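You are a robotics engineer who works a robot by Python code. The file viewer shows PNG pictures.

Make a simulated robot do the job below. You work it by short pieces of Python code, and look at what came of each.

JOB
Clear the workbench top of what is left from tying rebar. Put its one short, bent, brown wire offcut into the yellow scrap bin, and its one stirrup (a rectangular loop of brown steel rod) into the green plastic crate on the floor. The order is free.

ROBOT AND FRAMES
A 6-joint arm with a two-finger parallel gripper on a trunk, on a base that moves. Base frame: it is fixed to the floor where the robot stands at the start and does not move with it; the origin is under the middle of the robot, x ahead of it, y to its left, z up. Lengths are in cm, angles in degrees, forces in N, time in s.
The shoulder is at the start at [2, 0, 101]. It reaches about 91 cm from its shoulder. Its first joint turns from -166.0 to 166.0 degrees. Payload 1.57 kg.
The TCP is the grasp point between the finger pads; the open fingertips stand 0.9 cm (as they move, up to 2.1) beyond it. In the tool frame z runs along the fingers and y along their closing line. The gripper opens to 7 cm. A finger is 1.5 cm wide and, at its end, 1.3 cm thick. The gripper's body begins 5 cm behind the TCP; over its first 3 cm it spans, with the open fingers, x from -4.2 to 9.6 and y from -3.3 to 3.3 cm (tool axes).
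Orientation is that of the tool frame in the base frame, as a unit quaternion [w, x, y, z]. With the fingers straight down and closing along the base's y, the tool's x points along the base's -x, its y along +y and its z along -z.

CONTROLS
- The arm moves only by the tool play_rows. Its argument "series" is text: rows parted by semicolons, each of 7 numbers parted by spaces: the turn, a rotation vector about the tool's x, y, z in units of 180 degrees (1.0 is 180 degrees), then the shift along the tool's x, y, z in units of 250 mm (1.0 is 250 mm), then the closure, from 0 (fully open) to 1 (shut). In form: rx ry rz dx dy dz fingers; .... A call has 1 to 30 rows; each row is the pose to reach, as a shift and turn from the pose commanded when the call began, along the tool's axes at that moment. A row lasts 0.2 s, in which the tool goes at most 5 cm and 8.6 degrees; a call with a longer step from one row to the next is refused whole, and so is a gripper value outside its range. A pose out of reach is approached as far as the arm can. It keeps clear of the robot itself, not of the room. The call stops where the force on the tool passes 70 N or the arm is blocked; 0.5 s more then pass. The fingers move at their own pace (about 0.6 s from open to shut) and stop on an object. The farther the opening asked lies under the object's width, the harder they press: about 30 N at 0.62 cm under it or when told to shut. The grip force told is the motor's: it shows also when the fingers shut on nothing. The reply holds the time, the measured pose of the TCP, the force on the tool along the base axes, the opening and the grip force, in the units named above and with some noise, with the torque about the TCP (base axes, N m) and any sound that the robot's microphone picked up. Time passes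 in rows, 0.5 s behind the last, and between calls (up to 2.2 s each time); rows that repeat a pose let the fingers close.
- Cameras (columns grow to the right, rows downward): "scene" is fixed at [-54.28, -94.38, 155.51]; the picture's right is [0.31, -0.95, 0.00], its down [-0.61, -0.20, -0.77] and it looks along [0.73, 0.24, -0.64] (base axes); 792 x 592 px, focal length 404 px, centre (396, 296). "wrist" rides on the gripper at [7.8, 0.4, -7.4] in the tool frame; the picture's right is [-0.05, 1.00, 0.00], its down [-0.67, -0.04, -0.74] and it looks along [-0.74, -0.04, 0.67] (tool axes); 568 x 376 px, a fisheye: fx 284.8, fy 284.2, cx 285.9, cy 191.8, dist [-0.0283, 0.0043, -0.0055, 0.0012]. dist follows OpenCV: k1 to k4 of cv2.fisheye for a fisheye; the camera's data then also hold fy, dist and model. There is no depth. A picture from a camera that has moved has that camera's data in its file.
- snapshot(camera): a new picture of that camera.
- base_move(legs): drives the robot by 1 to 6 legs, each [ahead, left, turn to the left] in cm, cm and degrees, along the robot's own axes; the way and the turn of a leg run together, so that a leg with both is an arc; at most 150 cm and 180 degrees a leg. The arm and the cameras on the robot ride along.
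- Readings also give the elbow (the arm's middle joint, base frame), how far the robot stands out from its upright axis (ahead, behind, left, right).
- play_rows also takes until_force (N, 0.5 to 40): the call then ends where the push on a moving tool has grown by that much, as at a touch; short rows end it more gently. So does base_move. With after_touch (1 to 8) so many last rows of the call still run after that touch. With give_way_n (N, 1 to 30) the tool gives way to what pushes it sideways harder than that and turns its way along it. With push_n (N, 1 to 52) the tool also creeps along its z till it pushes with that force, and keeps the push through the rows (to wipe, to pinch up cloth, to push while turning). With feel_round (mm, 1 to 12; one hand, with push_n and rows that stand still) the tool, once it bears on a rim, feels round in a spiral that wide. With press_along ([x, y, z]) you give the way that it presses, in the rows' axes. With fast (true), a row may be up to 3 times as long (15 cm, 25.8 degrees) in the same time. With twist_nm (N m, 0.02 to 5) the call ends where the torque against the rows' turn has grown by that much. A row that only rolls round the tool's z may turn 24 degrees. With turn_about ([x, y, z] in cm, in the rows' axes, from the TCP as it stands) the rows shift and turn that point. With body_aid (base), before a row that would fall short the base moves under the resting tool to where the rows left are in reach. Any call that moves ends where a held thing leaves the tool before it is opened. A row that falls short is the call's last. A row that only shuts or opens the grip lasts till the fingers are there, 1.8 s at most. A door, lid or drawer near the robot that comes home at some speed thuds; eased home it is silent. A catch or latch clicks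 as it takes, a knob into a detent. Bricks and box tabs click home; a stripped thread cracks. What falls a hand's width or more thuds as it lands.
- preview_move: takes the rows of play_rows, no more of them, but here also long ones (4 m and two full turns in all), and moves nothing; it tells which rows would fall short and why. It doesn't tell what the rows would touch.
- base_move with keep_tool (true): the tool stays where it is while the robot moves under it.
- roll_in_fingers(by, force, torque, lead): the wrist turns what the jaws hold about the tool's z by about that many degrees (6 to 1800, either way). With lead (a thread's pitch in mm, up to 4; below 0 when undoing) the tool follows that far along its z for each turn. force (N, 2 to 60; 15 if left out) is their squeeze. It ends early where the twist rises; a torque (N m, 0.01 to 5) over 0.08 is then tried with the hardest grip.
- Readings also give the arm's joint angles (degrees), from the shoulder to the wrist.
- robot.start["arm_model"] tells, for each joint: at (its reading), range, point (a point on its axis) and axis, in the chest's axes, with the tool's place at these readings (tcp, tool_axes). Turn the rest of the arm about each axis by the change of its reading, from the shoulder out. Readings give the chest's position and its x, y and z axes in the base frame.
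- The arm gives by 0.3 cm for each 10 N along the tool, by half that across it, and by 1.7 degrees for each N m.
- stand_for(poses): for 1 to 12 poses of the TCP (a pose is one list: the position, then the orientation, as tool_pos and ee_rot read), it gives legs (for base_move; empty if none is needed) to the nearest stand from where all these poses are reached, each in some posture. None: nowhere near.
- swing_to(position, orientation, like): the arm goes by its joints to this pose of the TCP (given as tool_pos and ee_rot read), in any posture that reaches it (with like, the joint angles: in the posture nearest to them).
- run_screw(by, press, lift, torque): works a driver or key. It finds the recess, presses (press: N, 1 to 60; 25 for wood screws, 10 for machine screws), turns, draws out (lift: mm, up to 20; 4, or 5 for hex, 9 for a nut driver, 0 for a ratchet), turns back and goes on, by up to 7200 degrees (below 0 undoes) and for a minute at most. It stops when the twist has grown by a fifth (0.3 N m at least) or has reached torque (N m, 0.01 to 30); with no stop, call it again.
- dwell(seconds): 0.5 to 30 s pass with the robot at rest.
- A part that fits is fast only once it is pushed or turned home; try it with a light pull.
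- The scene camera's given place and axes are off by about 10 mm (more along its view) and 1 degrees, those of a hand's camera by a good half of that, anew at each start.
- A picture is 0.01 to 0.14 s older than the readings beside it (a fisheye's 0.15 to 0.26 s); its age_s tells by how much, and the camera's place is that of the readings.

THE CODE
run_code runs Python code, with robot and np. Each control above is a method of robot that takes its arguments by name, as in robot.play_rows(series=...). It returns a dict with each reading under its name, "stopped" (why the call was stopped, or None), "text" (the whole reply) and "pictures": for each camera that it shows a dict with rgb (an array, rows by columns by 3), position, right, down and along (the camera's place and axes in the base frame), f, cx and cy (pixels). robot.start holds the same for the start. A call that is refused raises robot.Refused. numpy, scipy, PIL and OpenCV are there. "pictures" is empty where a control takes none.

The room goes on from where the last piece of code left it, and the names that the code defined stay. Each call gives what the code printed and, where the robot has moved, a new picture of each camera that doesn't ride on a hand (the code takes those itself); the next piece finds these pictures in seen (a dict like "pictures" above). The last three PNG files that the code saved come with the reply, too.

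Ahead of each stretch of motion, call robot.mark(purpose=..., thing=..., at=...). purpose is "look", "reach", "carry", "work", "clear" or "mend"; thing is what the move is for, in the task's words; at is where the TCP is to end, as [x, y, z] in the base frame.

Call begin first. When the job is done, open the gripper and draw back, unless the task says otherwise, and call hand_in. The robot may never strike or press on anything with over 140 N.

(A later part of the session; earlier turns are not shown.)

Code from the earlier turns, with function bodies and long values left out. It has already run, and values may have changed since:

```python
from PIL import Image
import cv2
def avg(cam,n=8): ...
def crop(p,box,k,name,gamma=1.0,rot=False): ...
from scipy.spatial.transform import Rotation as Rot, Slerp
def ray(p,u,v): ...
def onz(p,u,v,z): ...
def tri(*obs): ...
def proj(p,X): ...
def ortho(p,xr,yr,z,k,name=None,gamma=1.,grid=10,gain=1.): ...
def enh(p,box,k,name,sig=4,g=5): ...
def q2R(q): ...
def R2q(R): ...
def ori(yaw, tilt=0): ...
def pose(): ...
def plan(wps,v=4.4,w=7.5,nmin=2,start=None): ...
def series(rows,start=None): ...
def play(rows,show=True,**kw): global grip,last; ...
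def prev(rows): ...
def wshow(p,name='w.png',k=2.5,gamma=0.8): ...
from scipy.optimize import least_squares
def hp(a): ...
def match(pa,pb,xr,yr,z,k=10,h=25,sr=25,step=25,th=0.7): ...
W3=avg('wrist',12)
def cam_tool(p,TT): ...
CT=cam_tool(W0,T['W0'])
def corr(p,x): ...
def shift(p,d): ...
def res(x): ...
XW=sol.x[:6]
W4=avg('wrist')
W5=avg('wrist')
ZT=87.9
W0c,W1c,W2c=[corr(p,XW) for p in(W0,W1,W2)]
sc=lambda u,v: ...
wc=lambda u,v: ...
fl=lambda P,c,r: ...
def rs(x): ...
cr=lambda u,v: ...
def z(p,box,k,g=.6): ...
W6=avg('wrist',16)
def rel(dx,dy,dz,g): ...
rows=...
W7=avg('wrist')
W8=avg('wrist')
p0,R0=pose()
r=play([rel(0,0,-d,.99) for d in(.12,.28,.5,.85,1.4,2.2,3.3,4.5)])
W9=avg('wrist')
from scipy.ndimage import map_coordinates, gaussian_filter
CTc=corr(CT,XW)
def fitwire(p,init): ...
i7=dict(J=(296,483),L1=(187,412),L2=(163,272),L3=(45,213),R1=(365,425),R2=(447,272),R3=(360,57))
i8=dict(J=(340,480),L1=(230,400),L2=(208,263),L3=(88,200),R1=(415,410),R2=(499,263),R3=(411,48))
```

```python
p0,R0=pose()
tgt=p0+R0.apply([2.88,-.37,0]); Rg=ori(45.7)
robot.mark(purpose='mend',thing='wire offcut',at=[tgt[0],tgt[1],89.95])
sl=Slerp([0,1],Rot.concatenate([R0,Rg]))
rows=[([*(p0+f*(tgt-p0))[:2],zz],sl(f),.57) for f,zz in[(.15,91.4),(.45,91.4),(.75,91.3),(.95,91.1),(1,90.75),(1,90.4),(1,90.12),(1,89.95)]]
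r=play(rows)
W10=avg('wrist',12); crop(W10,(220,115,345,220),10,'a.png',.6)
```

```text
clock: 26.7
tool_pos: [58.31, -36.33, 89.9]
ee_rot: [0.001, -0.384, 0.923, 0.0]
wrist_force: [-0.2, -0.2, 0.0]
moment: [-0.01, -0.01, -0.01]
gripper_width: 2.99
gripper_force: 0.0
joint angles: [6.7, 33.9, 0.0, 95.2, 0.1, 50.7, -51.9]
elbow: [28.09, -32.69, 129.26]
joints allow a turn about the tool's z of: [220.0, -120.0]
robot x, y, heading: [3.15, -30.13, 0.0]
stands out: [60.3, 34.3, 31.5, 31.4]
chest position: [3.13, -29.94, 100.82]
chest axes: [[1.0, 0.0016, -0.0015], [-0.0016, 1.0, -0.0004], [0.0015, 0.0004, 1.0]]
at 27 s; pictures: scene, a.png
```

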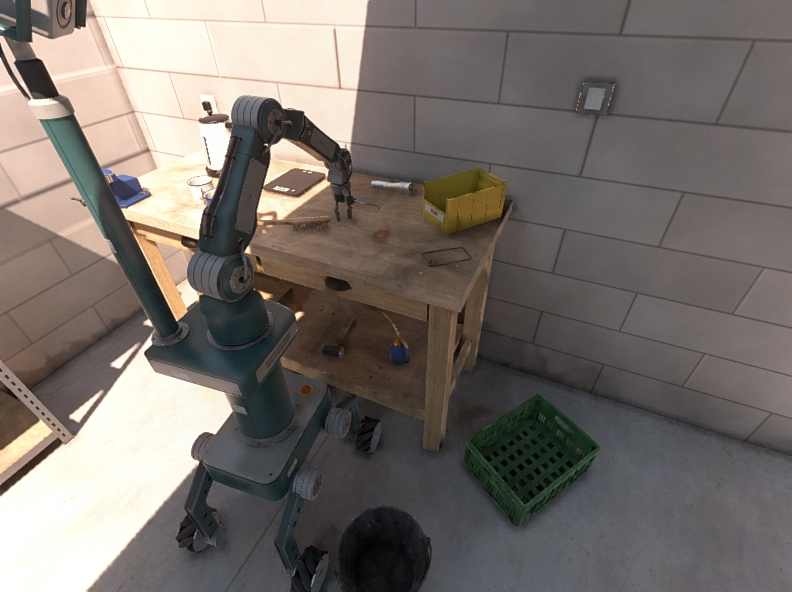

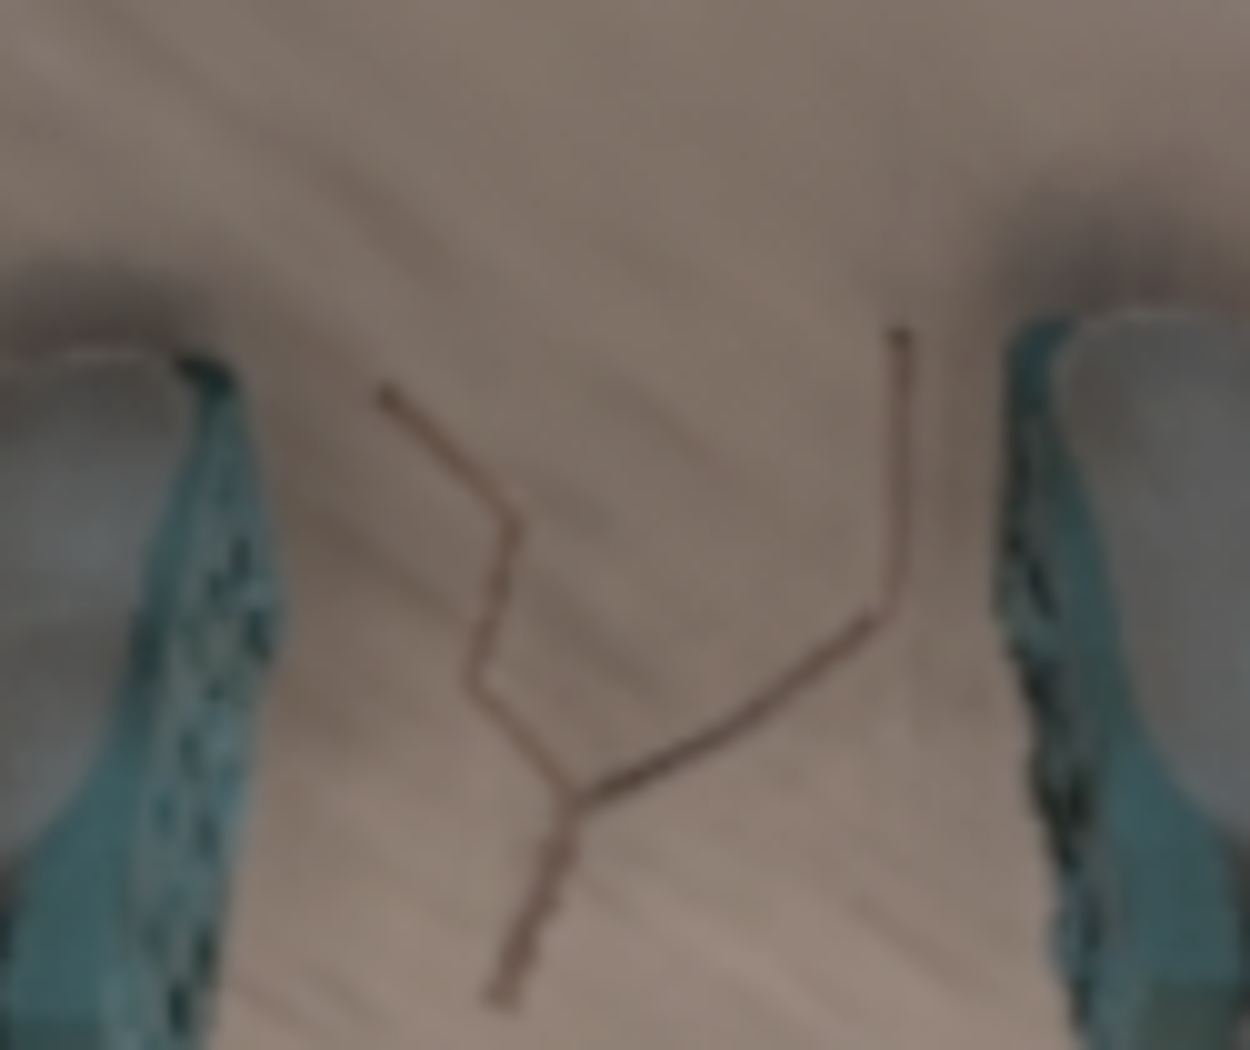

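```python
p0,R0=pose()
r=play([rel(.13,.06,-.02,.709),rel(.13,.06,-.02,.709)])
W11=avg('wrist',12); crop(W11,(220,115,345,220),10,'a.png',.6)
```

```text
clock: 27.2
tool_pos: [58.26, -36.23, 90.16]
ee_rot: [0.001, -0.388, 0.922, 0.0]
wrist_force: [0.1, 1.1, 3.4]
moment: [-0.01, -0.04, 0.01]
gripper_width: 2.04
gripper_force: 1.3
joint angles: [6.7, 33.8, 0.0, 95.3, 0.1, 50.7, -52.4]
elbow: [28.08, -32.54, 129.04]
joints allow a turn about the tool's z of: [220.0, -120.0]
robot x, y, heading: [3.15, -30.12, 0.0]
stands out: [60.2, 34.4, 31.5, 31.4]
chest position: [3.12, -29.93, 100.82]
chest axes: [[1.0, 0.0016, -0.0014], [-0.0016, 1.0, -0.0005], [0.0014, 0.0005, 1.0]]
at 27 s; pictures: scene, a.png
```

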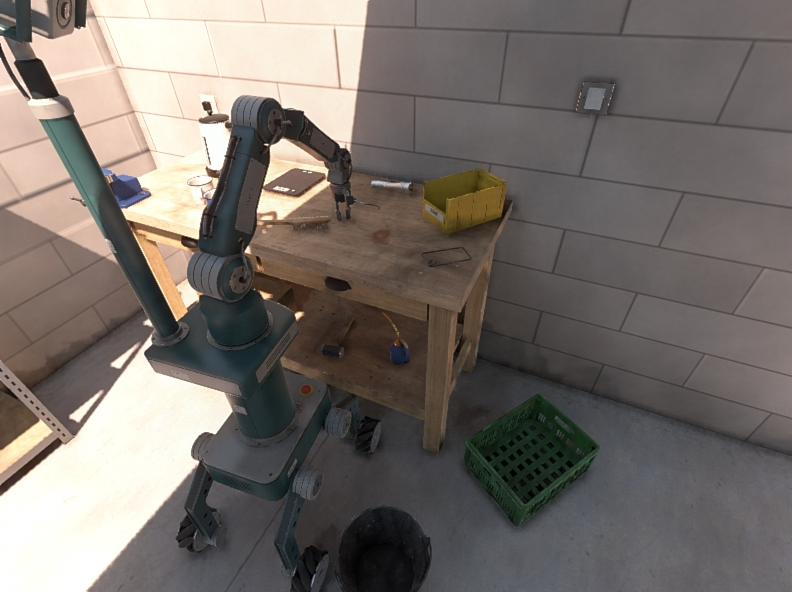

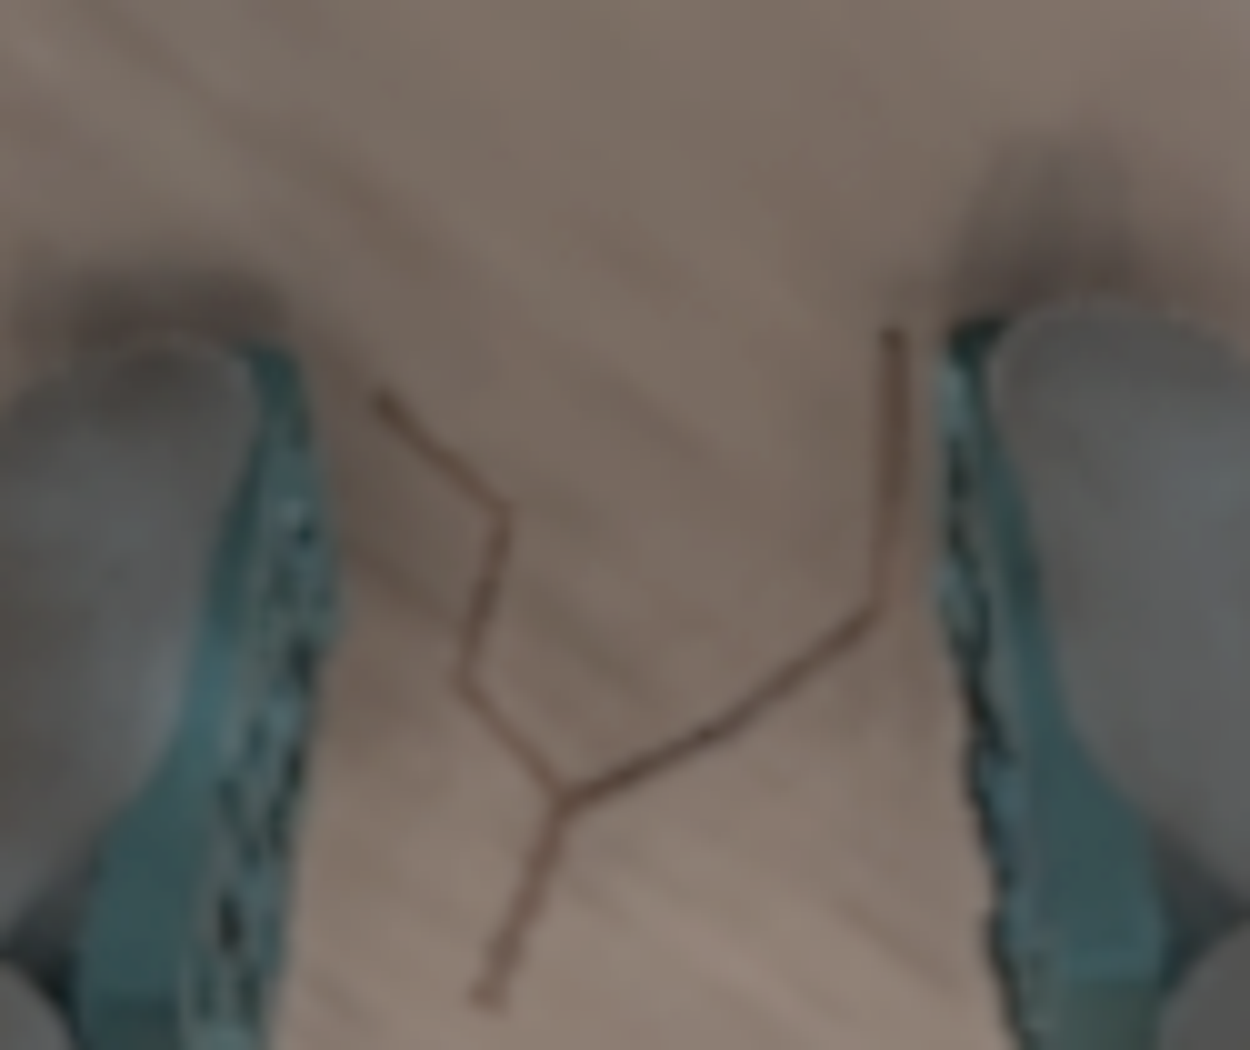

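```python
W11=avg('wrist',12); crop(W11,(220,115,345,220),10,'a.png',.6); print(W11['age_s'])
```

```text
0.188
at 27 s; pictures: a.png
```

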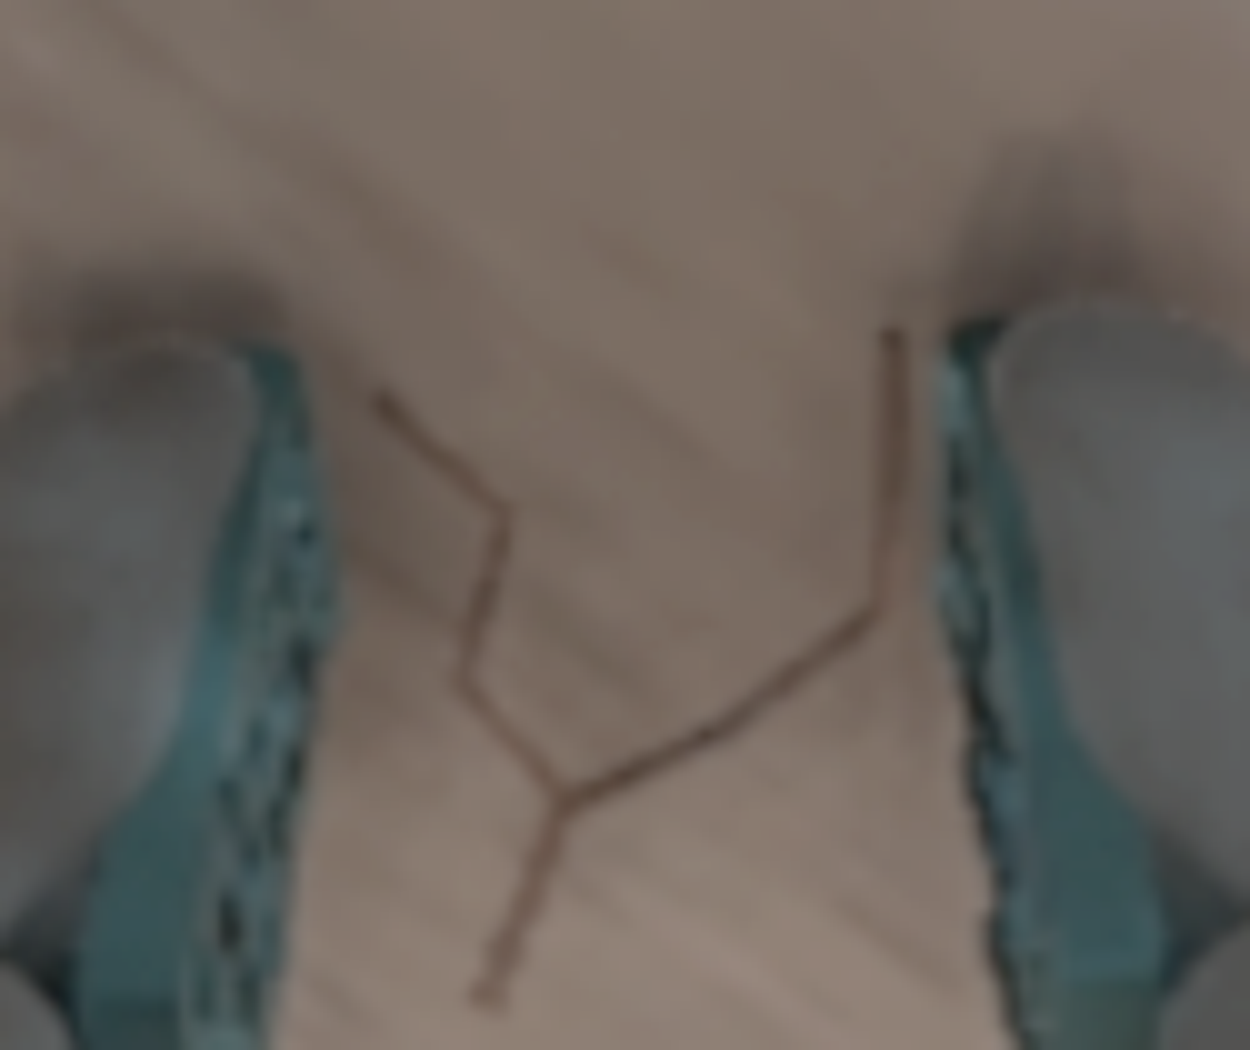

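```python
r=robot.dwell(seconds=0.5); last=r; print(r['text'])
W11=avg('wrist',12); crop(W11,(220,115,345,220),10,'a.png',.6)
```

```text
clock: 27.7
tool_pos: [58.26, -36.23, 90.15]
ee_rot: [0.001, -0.388, 0.922, 0.0]
wrist_force: [1.0, 0.8, 2.1]
mean force: [0.24, 0.93, 2.98]
moment: [0.01, -0.03, 0.03]
gripper_width: 2.04
gripper_force: 1.1
joint angles: [6.7, 33.8, 0.0, 95.3, 0.1, 50.7, -52.4]
elbow: [28.08, -32.54, 129.04]
robot x, y, heading: [3.15, -30.12, 0.0]
stands out: [60.2, 34.4, 31.5, 31.4]
chest position: [3.12, -29.93, 100.82]
chest axes: [[1.0, 0.0016, -0.0014], [-0.0016, 1.0, -0.0005], [0.0014, 0.0005, 1.0]]
at 28 s; pictures: scene, a.png
```

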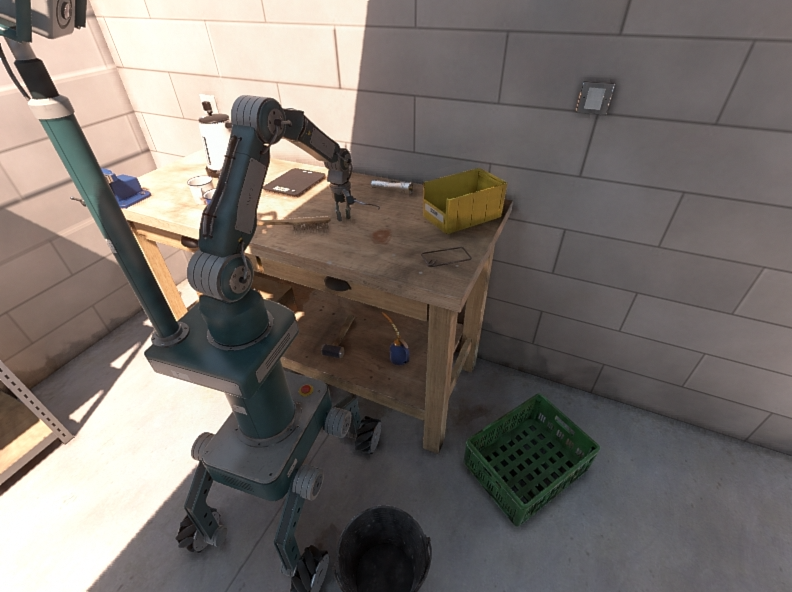

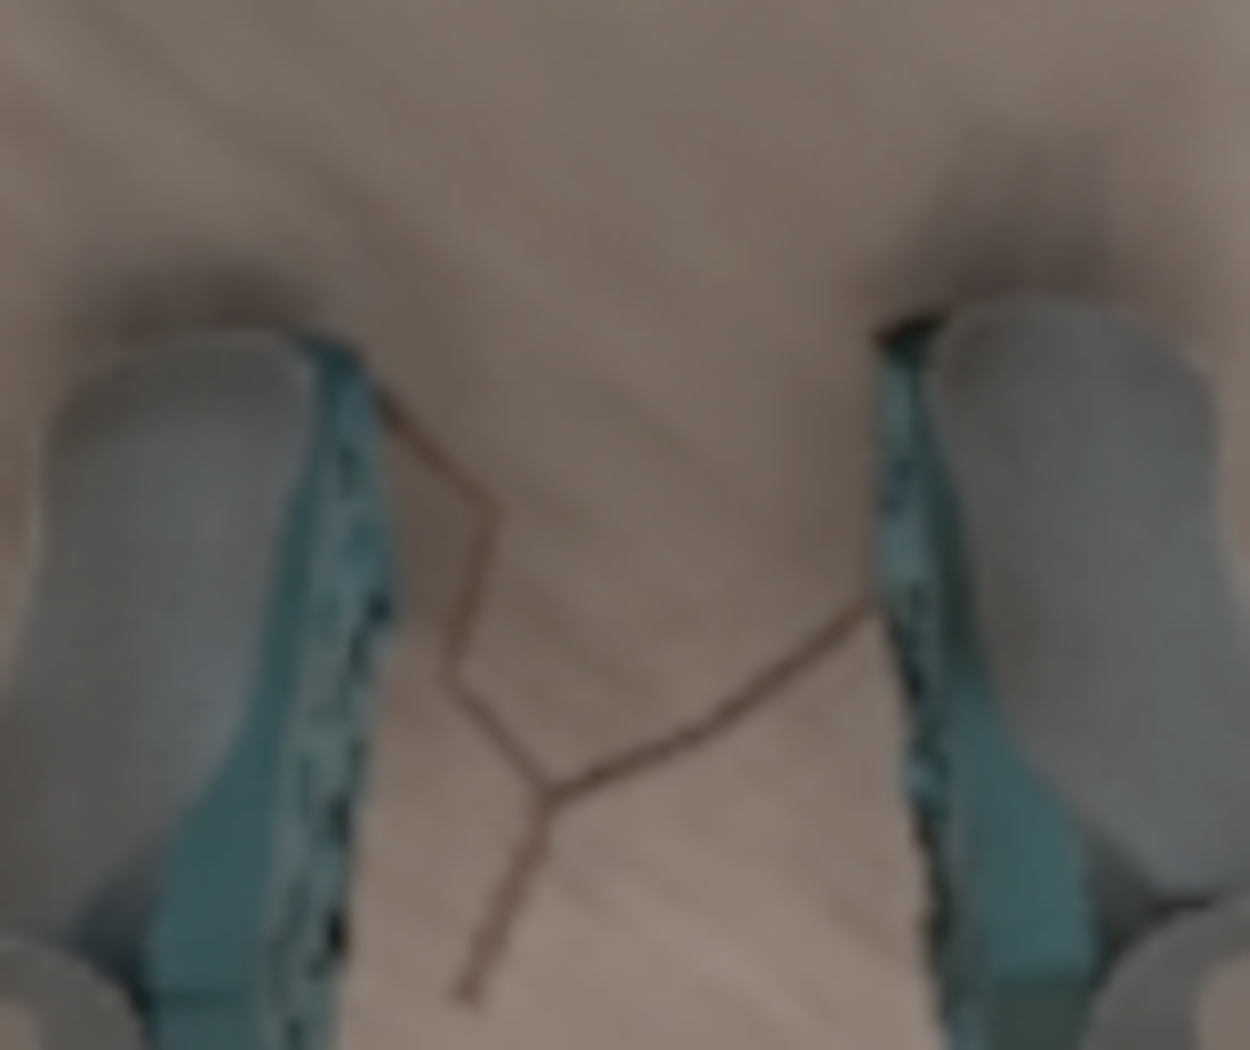

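```python
p0,R0=pose()
robot.mark(purpose='carry',thing='wire offcut',at=[p0[0],p0[1],92.5])
r=play([rel(0,0,-d,.709) for d in(.1,.25,.5,.9,1.6,2.5)])
W12=avg('wrist'); crop(W12,(220,95,345,220),9,'a.png',.6)
```

```text
clock: 29.4
tool_pos: [58.3, -36.14, 92.44]
ee_rot: [0.001, -0.388, 0.922, 0.0]
wrist_force: [0.5, 0.2, -0.4]
moment: [0.0, -0.02, -0.04]
gripper_width: 2.0
gripper_force: 0.0
joint angles: [6.7, 31.7, 0.0, 94.4, 0.0, 53.7, -52.4]
elbow: [27.22, -32.71, 129.63]
joints allow a turn about the tool's z of: [220.0, -120.0]
robot x, y, heading: [3.15, -30.13, 0.0]
stands out: [60.1, 34.3, 31.5, 31.4]
chest position: [3.13, -29.94, 100.82]
chest axes: [[1.0, 0.0016, -0.0014], [-0.0016, 1.0, -0.0004], [0.0014, 0.0004, 1.0]]
at 29 s; pictures: scene, a.png
```

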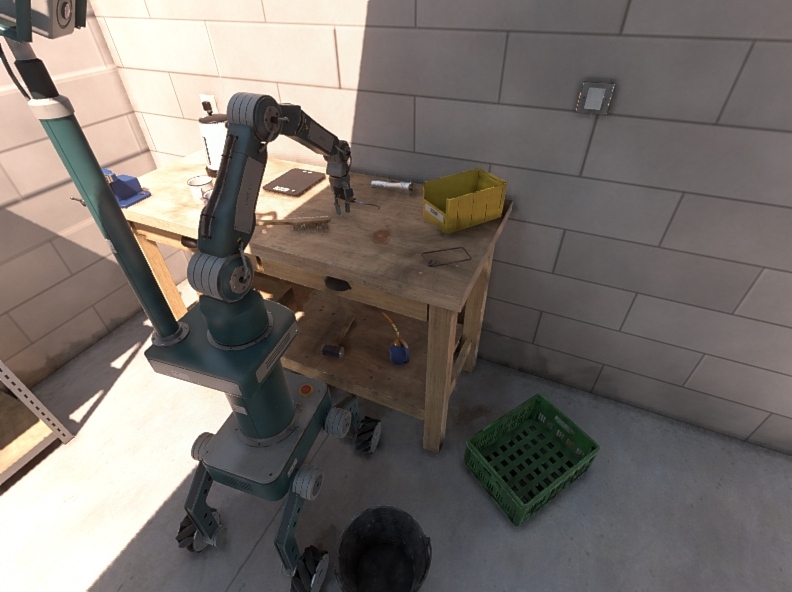

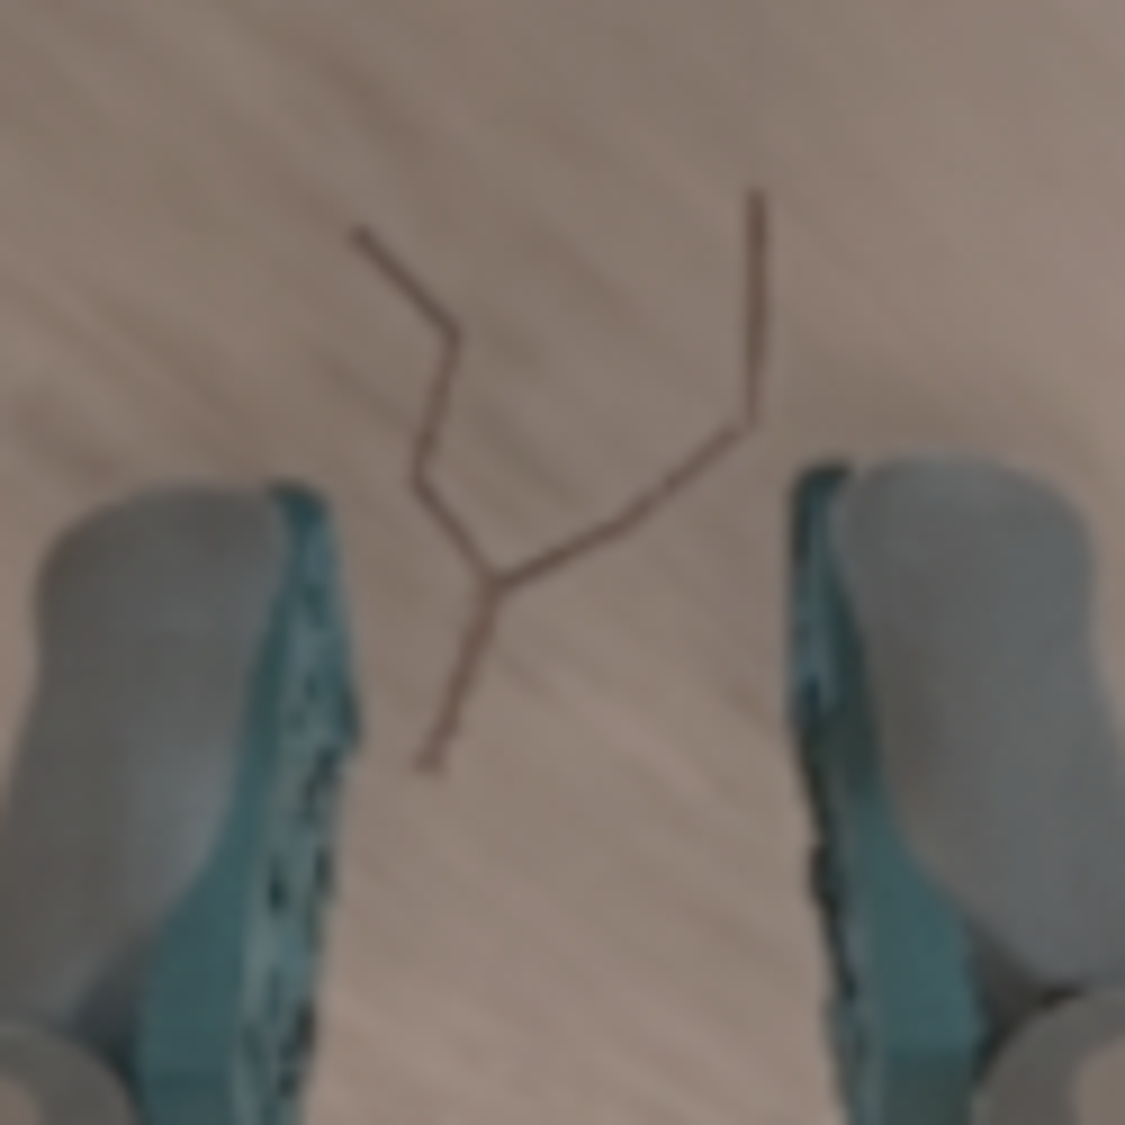

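```python
def tex(p):
    g=np.log(p['rgb'].astype(float).mean(2)+5); return gaussian_filter(g,1.0)-gaussian_filter(g,6)
def reg(pa,pb,h=2.12,x0=None):
    # pose of view b's tool in view a's tool frame, from the wood grain
    A,Bm=tex(pa),tex(pb)
    uu,vv=np.meshgrid(np.arange(45,530,2),np.arange(25,170,2)); m=((uu<195)|(uu>370))&~((uu>380)&(vv<110))&~((uu<80)&(vv<60))|((vv<50)&(uu>100)&(uu<350))
    uu,vv=uu[m],vv[m]; X=np.array([onz(CTc,u+.5,v+.5,h) for u,v in zip(uu,vv)]); a=A[vv,uu]
    def f(x):
        q=proj(CTc,Rot.from_rotvec(np.radians(x[3:])).inv().apply(X-[0,0,h]-x[:3])+[0,0,h])
        return map_coordinates(Bm,[q[:,1]-.5,q[:,0]-.5],order=1,mode='nearest')-a
    s=least_squares(f,np.zeros(6)+1e-2 if x0 is None else np.array(x0,float),loss='cauchy',f_scale=.008,x_scale=.1)
    return s.x,np.median(abs(s.fun))/np.median(abs(a))
print('W4->W5',reg(W4,W5)); print('W5->W8',reg(W5,W8,x0=[-.08,.2,.01,.01,.01,.01])); print('W7->W8',reg(W7,W8))
print('W10->W11',reg(W10,W11,x0=[.05,.06,.01,.01,.01,.01])); print('W11->W12',reg(W11,W12,x0=[.01,.01,-2.4,.01,.01,.01]))
Image.fromarray(np.vstack([np.hstack([z(p,(240,138,325,185),8) for p in pp]) for pp in((W5,W8),(W9,W6),(W11,W12))])).save('a.png')
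ortho(W2c,(28,68),(-62,-22),ZT,22,'b.png',gain=1.6,grid=5)
```

```text
W4->W5 (array([ 0.092, -0.1  , -0.05 ,  0.002,  0.145,  0.011]), np.float64(0.11251971328493889))
W5->W8 (array([-0.096,  0.213,  0.069,  0.021, -0.156, -0.006]), np.float64(0.10520445628035757))
W7->W8 (array([-0.06 , -0.068,  0.037, -0.017, -0.151,  0.014]), np.float64(0.10157268916660409))
W10->W11 (array([ 0.039,  0.059, -0.021,  0.031, -0.058, -0.57 ]), np.float64(0.1032009816099778))
W11->W12 (array([ 0.017,  0.012, -2.397, -0.049,  0.088,  0.1  ]), np.float64(0.16885120099759693))
at 29 s; pictures: a.png, b.png
```

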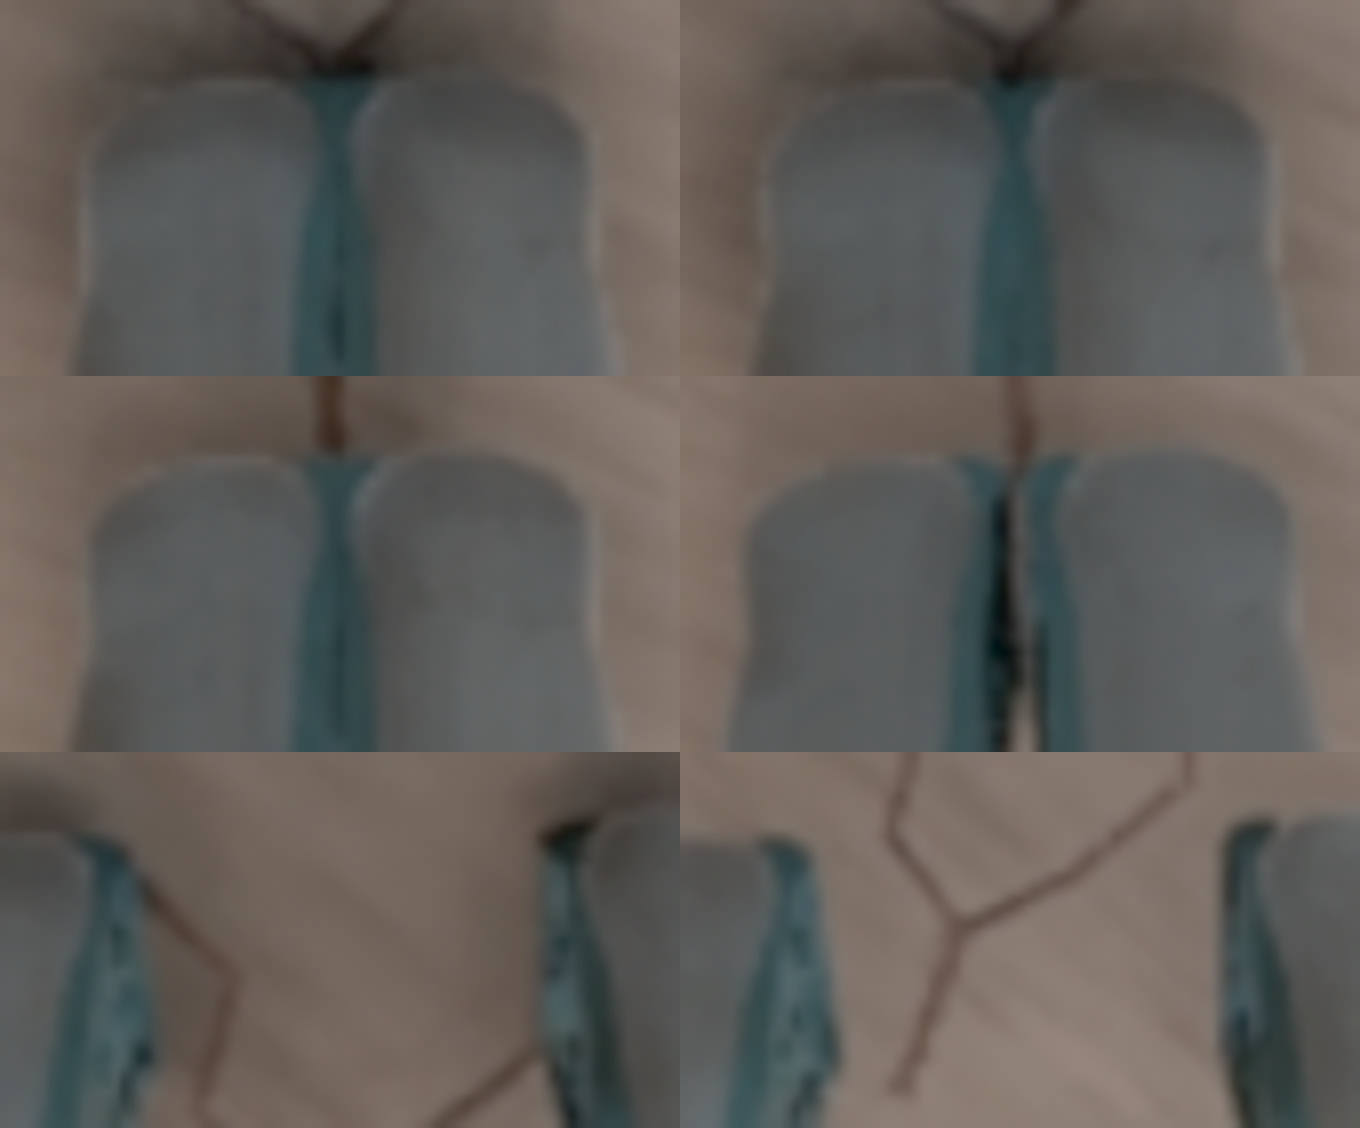

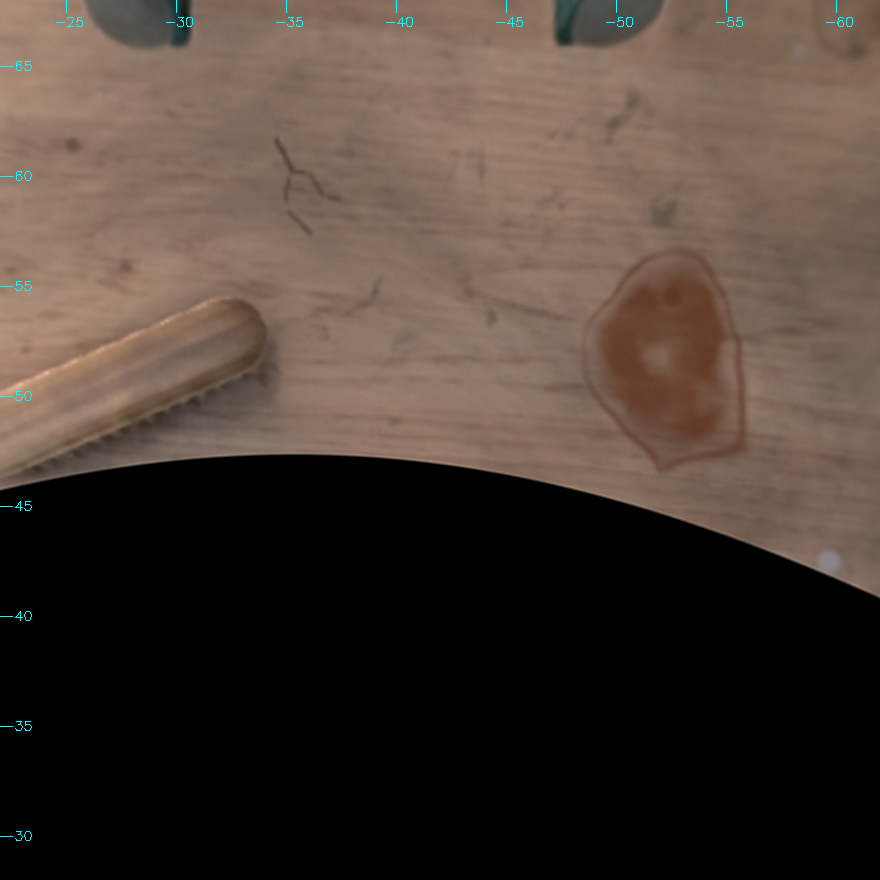

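```python
def disc(p,c):
    a=p['rgb'].astype(float); f=gaussian_filter(a[...,0],0.5); c=np.array(c,float)
    for it in range(4):
        pts=[]
        for th in np.linspace(0,2*np.pi,48,endpoint=False):
            d=np.array([np.cos(th),.85*np.sin(th)]); s=np.linspace(5,14,91); q=c+s[:,None]*d
            v=map_coordinates(f,[q[:,1]-.5,q[:,0]-.5],order=3); pts.append(q[np.argmin(np.gradient(v))])
        c=np.array(cv2.fitEllipse(np.array(pts,np.float32))[0])
    return c
for n,p,w in[('W3',W3,2.21),('W4',W4,2.21),('W5',W5,-.2),('W6',W6,.03),('W7',W7,1.57),('W8',W8,-.2),('W9',W9,-.2),('W10',W10,2.99),('W11',W11,2.04),('W12',W12,2.0)]:
    f=(w-.03)/2.18
    l=disc(p,(np.array([611,556])*(1-f)+f*np.array([527,554]))/2.5); r_=disc(p,(np.array([795,553])*(1-f)+f*np.array([880,545]))/2.5)
    o=[]
    for q in(l,r_):
        oo,d=ray(CTc,*q); o.append(oo+d*(1.0-oo[0])/d[0])
    print(n,w,'span %.3f z %.3f %.3f mean %.3f'%(o[1][1]-o[0][1],o[0][2],o[1][2],(o[0][2]+o[1][2])/2))
print('W4->W7',reg(W4,W7,x0=[.05,.18,.01,.01,.01,.01]))
print('W4->W8',reg(W4,W8,x0=[.01,.11,.01,.01,.01,.01]))
print('W8->W11',reg(W8,W11,x0=[3.0,-.25,.01,.01,.01,-18.7]))
```

```text
W3 2.21 span 4.255 z -1.656 -1.655 mean -1.655
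W4 2.21 span 4.266 z -1.657 -1.658 mean -1.658
W5 -0.2 span 1.947 z -1.721 -1.729 mean -1.725
W6 0.03 span 2.162 z -1.705 -1.708 mean -1.707
W7 1.57 span 3.626 z -1.636 -1.646 mean -1.641
W8 -0.2 span 1.940 z -1.719 -1.732 mean -1.726
W9 -0.2 span 1.939 z -1.723 -1.733 mean -1.728
W10 2.99 span 4.993 z -1.723 -1.730 mean -1.726
W11 2.04 span 4.069 z -1.658 -1.658 mean -1.658
W12 2.0 span 4.055 z -1.667 -1.660 mean -1.664
W4->W7 (array([ 0.055,  0.184, -0.017,  0.047,  0.142, -0.007]), np.float64(0.11059597080447868))
W4->W8 (array([-0.005,  0.115,  0.02 ,  0.021, -0.013,  0.003]), np.float64(0.10946828922807467))
W8->W11 (array([  2.989,  -0.234,  -0.03 ,   0.126,  -0.031, -18.85 ]), np.float64(0.24699794963639643))
at 29 s; pictures: none, as the robot has not moved
```

```python
E=[onz(W0c,*q,ZT) for q in[(170+210/6,160+88/6),(170+600/6,160+96/6),(170+880/6,160+110/6),(170+1190/6,160+127/6),(107,171)]]
print('edge',np.array(E))
p0,R0=pose()
J=onz(CTc,220+497/9,95+585/9,2.06+2.4); S=onz(CTc,220+427/9,95+770/9,2.06+2.4); print(J,S,np.degrees(np.arctan2(*(J-S)[1::-1])))
Jw=p0+R0.apply(J); Rg=ori(27); tgt=Jw-Rg.apply([.9,0,0]); print(Jw,tgt)
robot.mark(purpose='mend',thing='wire offcut',at=[tgt[0],tgt[1],90.0])
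sl=Slerp([0,1],Rot.concatenate([R0,Rg]))
rows=[([*(p0+f*(tgt-p0))[:2],p0[2]-d],sl(f),g) for f,d,g in[(.15,.15,.8),(.45,.5,.8),(.75,.95,.8),(.95,1.45,.8),(1,1.9,.8),(1,2.25,.8),(1,2.5,.8),(1,2.53,.955),(1,2.53,.955)]]
r=play(rows)
W13=avg('wrist'); crop(W13,(200,60,370,230),6,'a.png',.7)
```

```text
edge [[ 31.018 -58.703  87.9  ]
 [ 32.154 -45.464  87.9  ]
 [ 33.242 -36.144  87.9  ]
 [ 34.496 -25.163  87.9  ]
 [ 28.075 -82.535  87.9  ]]
[-1.962 -0.515  4.46 ] [-3.451 -1.052  4.46 ] 19.834959247577142
[ 60.049 -35.094  87.984] [ 60.85  -34.685  87.984]
clock: 31.7
tool_pos: [60.94, -34.8, 90.06]
ee_rot: [-0.002, -0.234, 0.972, -0.001]
wrist_force: [0.0, -0.1, 2.2]
moment: [-0.01, -0.02, 0.01]
gripper_width: 0.38
gripper_force: 0.2
joint angles: [4.9, 37.2, 0.0, 89.3, -0.1, 53.6, -31.8]
elbow: [30.1, -32.09, 127.82]
joints allow a turn about the tool's z of: [200.0, -140.0]
robot x, y, heading: [3.15, -30.13, 0.0]
stands out: [62.7, 34.3, 31.5, 31.4]
chest position: [3.13, -29.94, 100.82]
chest axes: [[1.0, 0.0016, -0.0014], [-0.0016, 1.0, -0.0005], [0.0014, 0.0005, 1.0]]
at 32 s; pictures: scene, a.png
```

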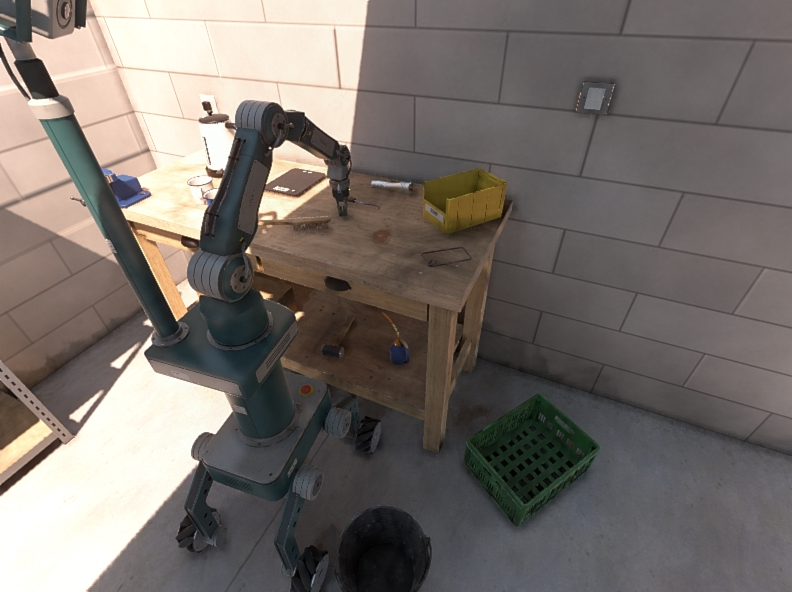

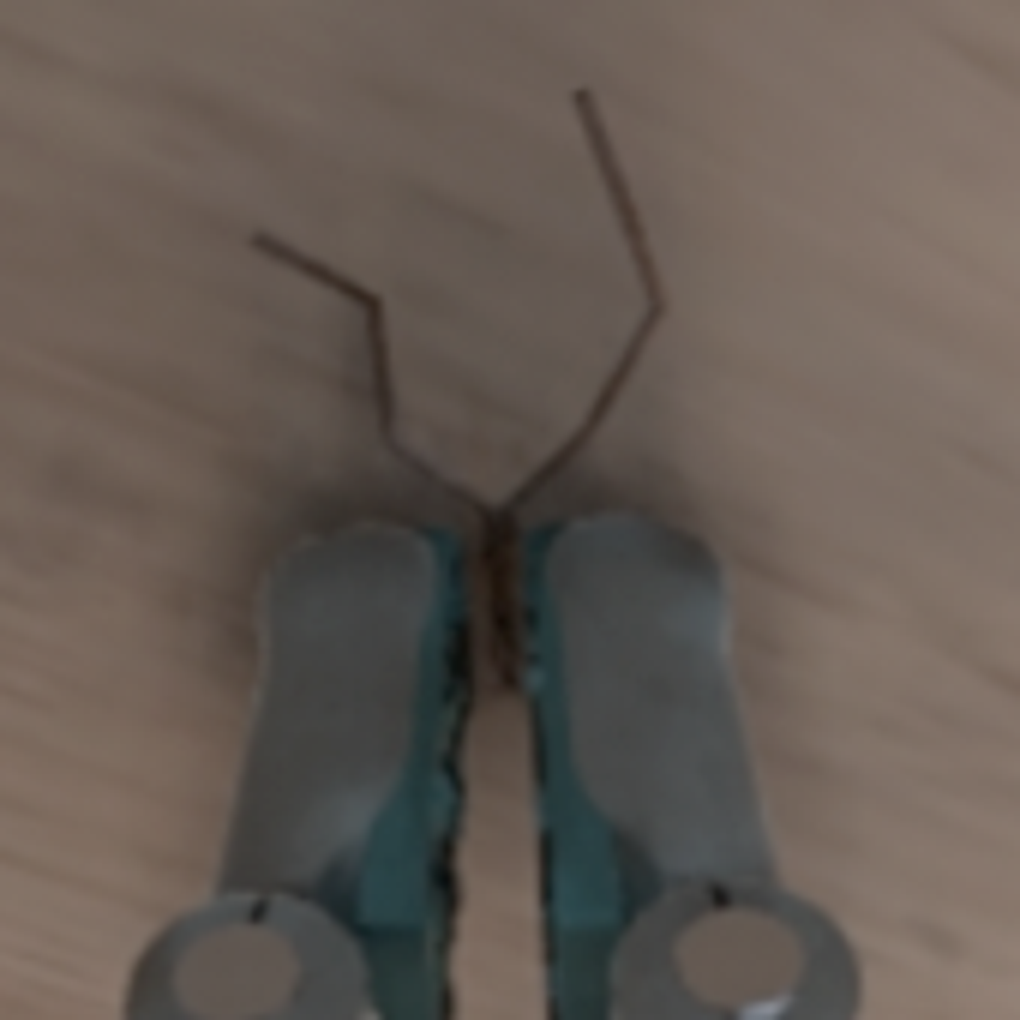

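```python
p0,R0=pose()
robot.mark(purpose='work',thing='wire offcut',at=[51,-42,90.0])
rows=plan([([51,-42,p0[2]],ori(18),.955)],v=1.3)
r=play(rows,push_n=4)
W14=avg('wrist'); wshow(W14)
```

```text
clock: 34.4
tool_pos: [50.8, -42.06, 90.18]
ee_rot: [0.003, -0.154, 0.988, 0.0]
wrist_force: [0.4, 1.6, 2.6]
moment: [0.0, -0.04, 0.01]
gripper_width: 0.42
gripper_force: 0.1
joint angles: [14.9, 25.7, 0.0, 109.3, 0.5, 44.7, -32.8]
elbow: [23.63, -35.07, 131.86]
joints allow a turn about the tool's z of: [200.0, -140.0]
robot x, y, heading: [3.15, -30.13, 0.0]
stands out: [53.2, 34.4, 31.5, 31.4]
chest position: [3.1, -29.95, 100.82]
chest axes: [[1.0, 0.0016, -0.0011], [-0.0016, 1.0, -0.0004], [0.0011, 0.0004, 1.0]]
at 34 s; pictures: scene, w.png
```

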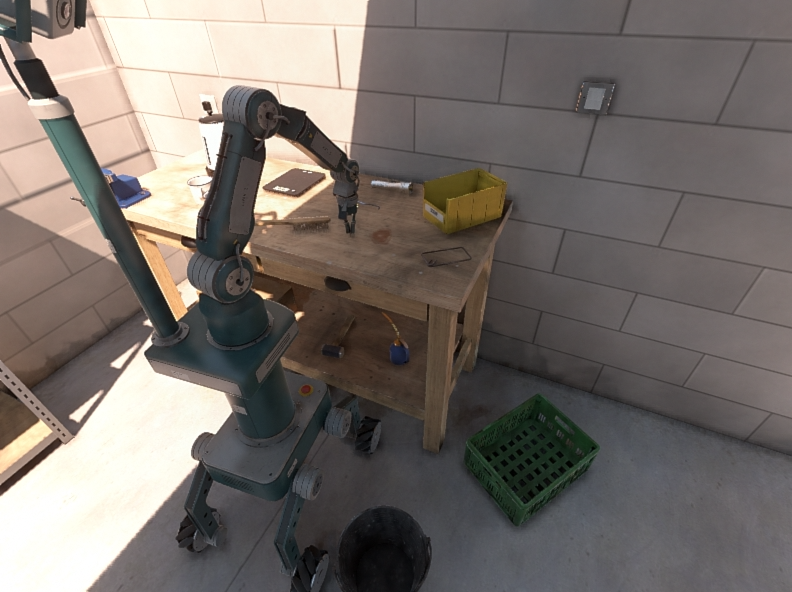

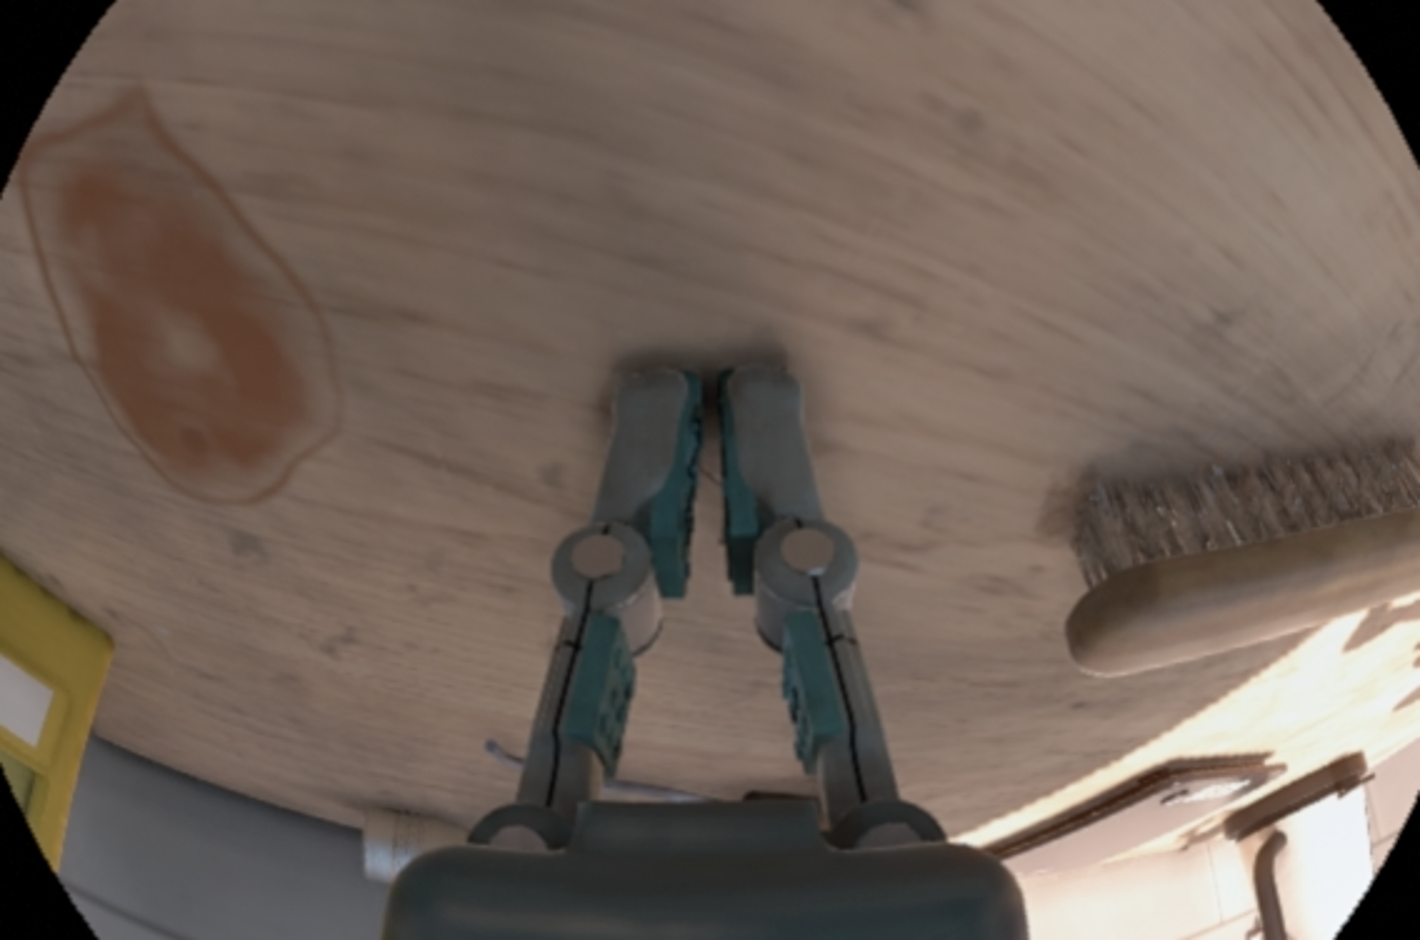

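```python
W14=avg('wrist',16); crop(W14,(220,140,350,330),6,'a.png',.7)
S3=avg('scene',16); crop(S3,(320,195,390,250),16,'b.png',.7)
print(onz(CTc,710/2.5,475/2.5,2.08))
```

```text
[-1.698 -0.046  2.08 ]
at 34 s; pictures: a.png, b.png
```

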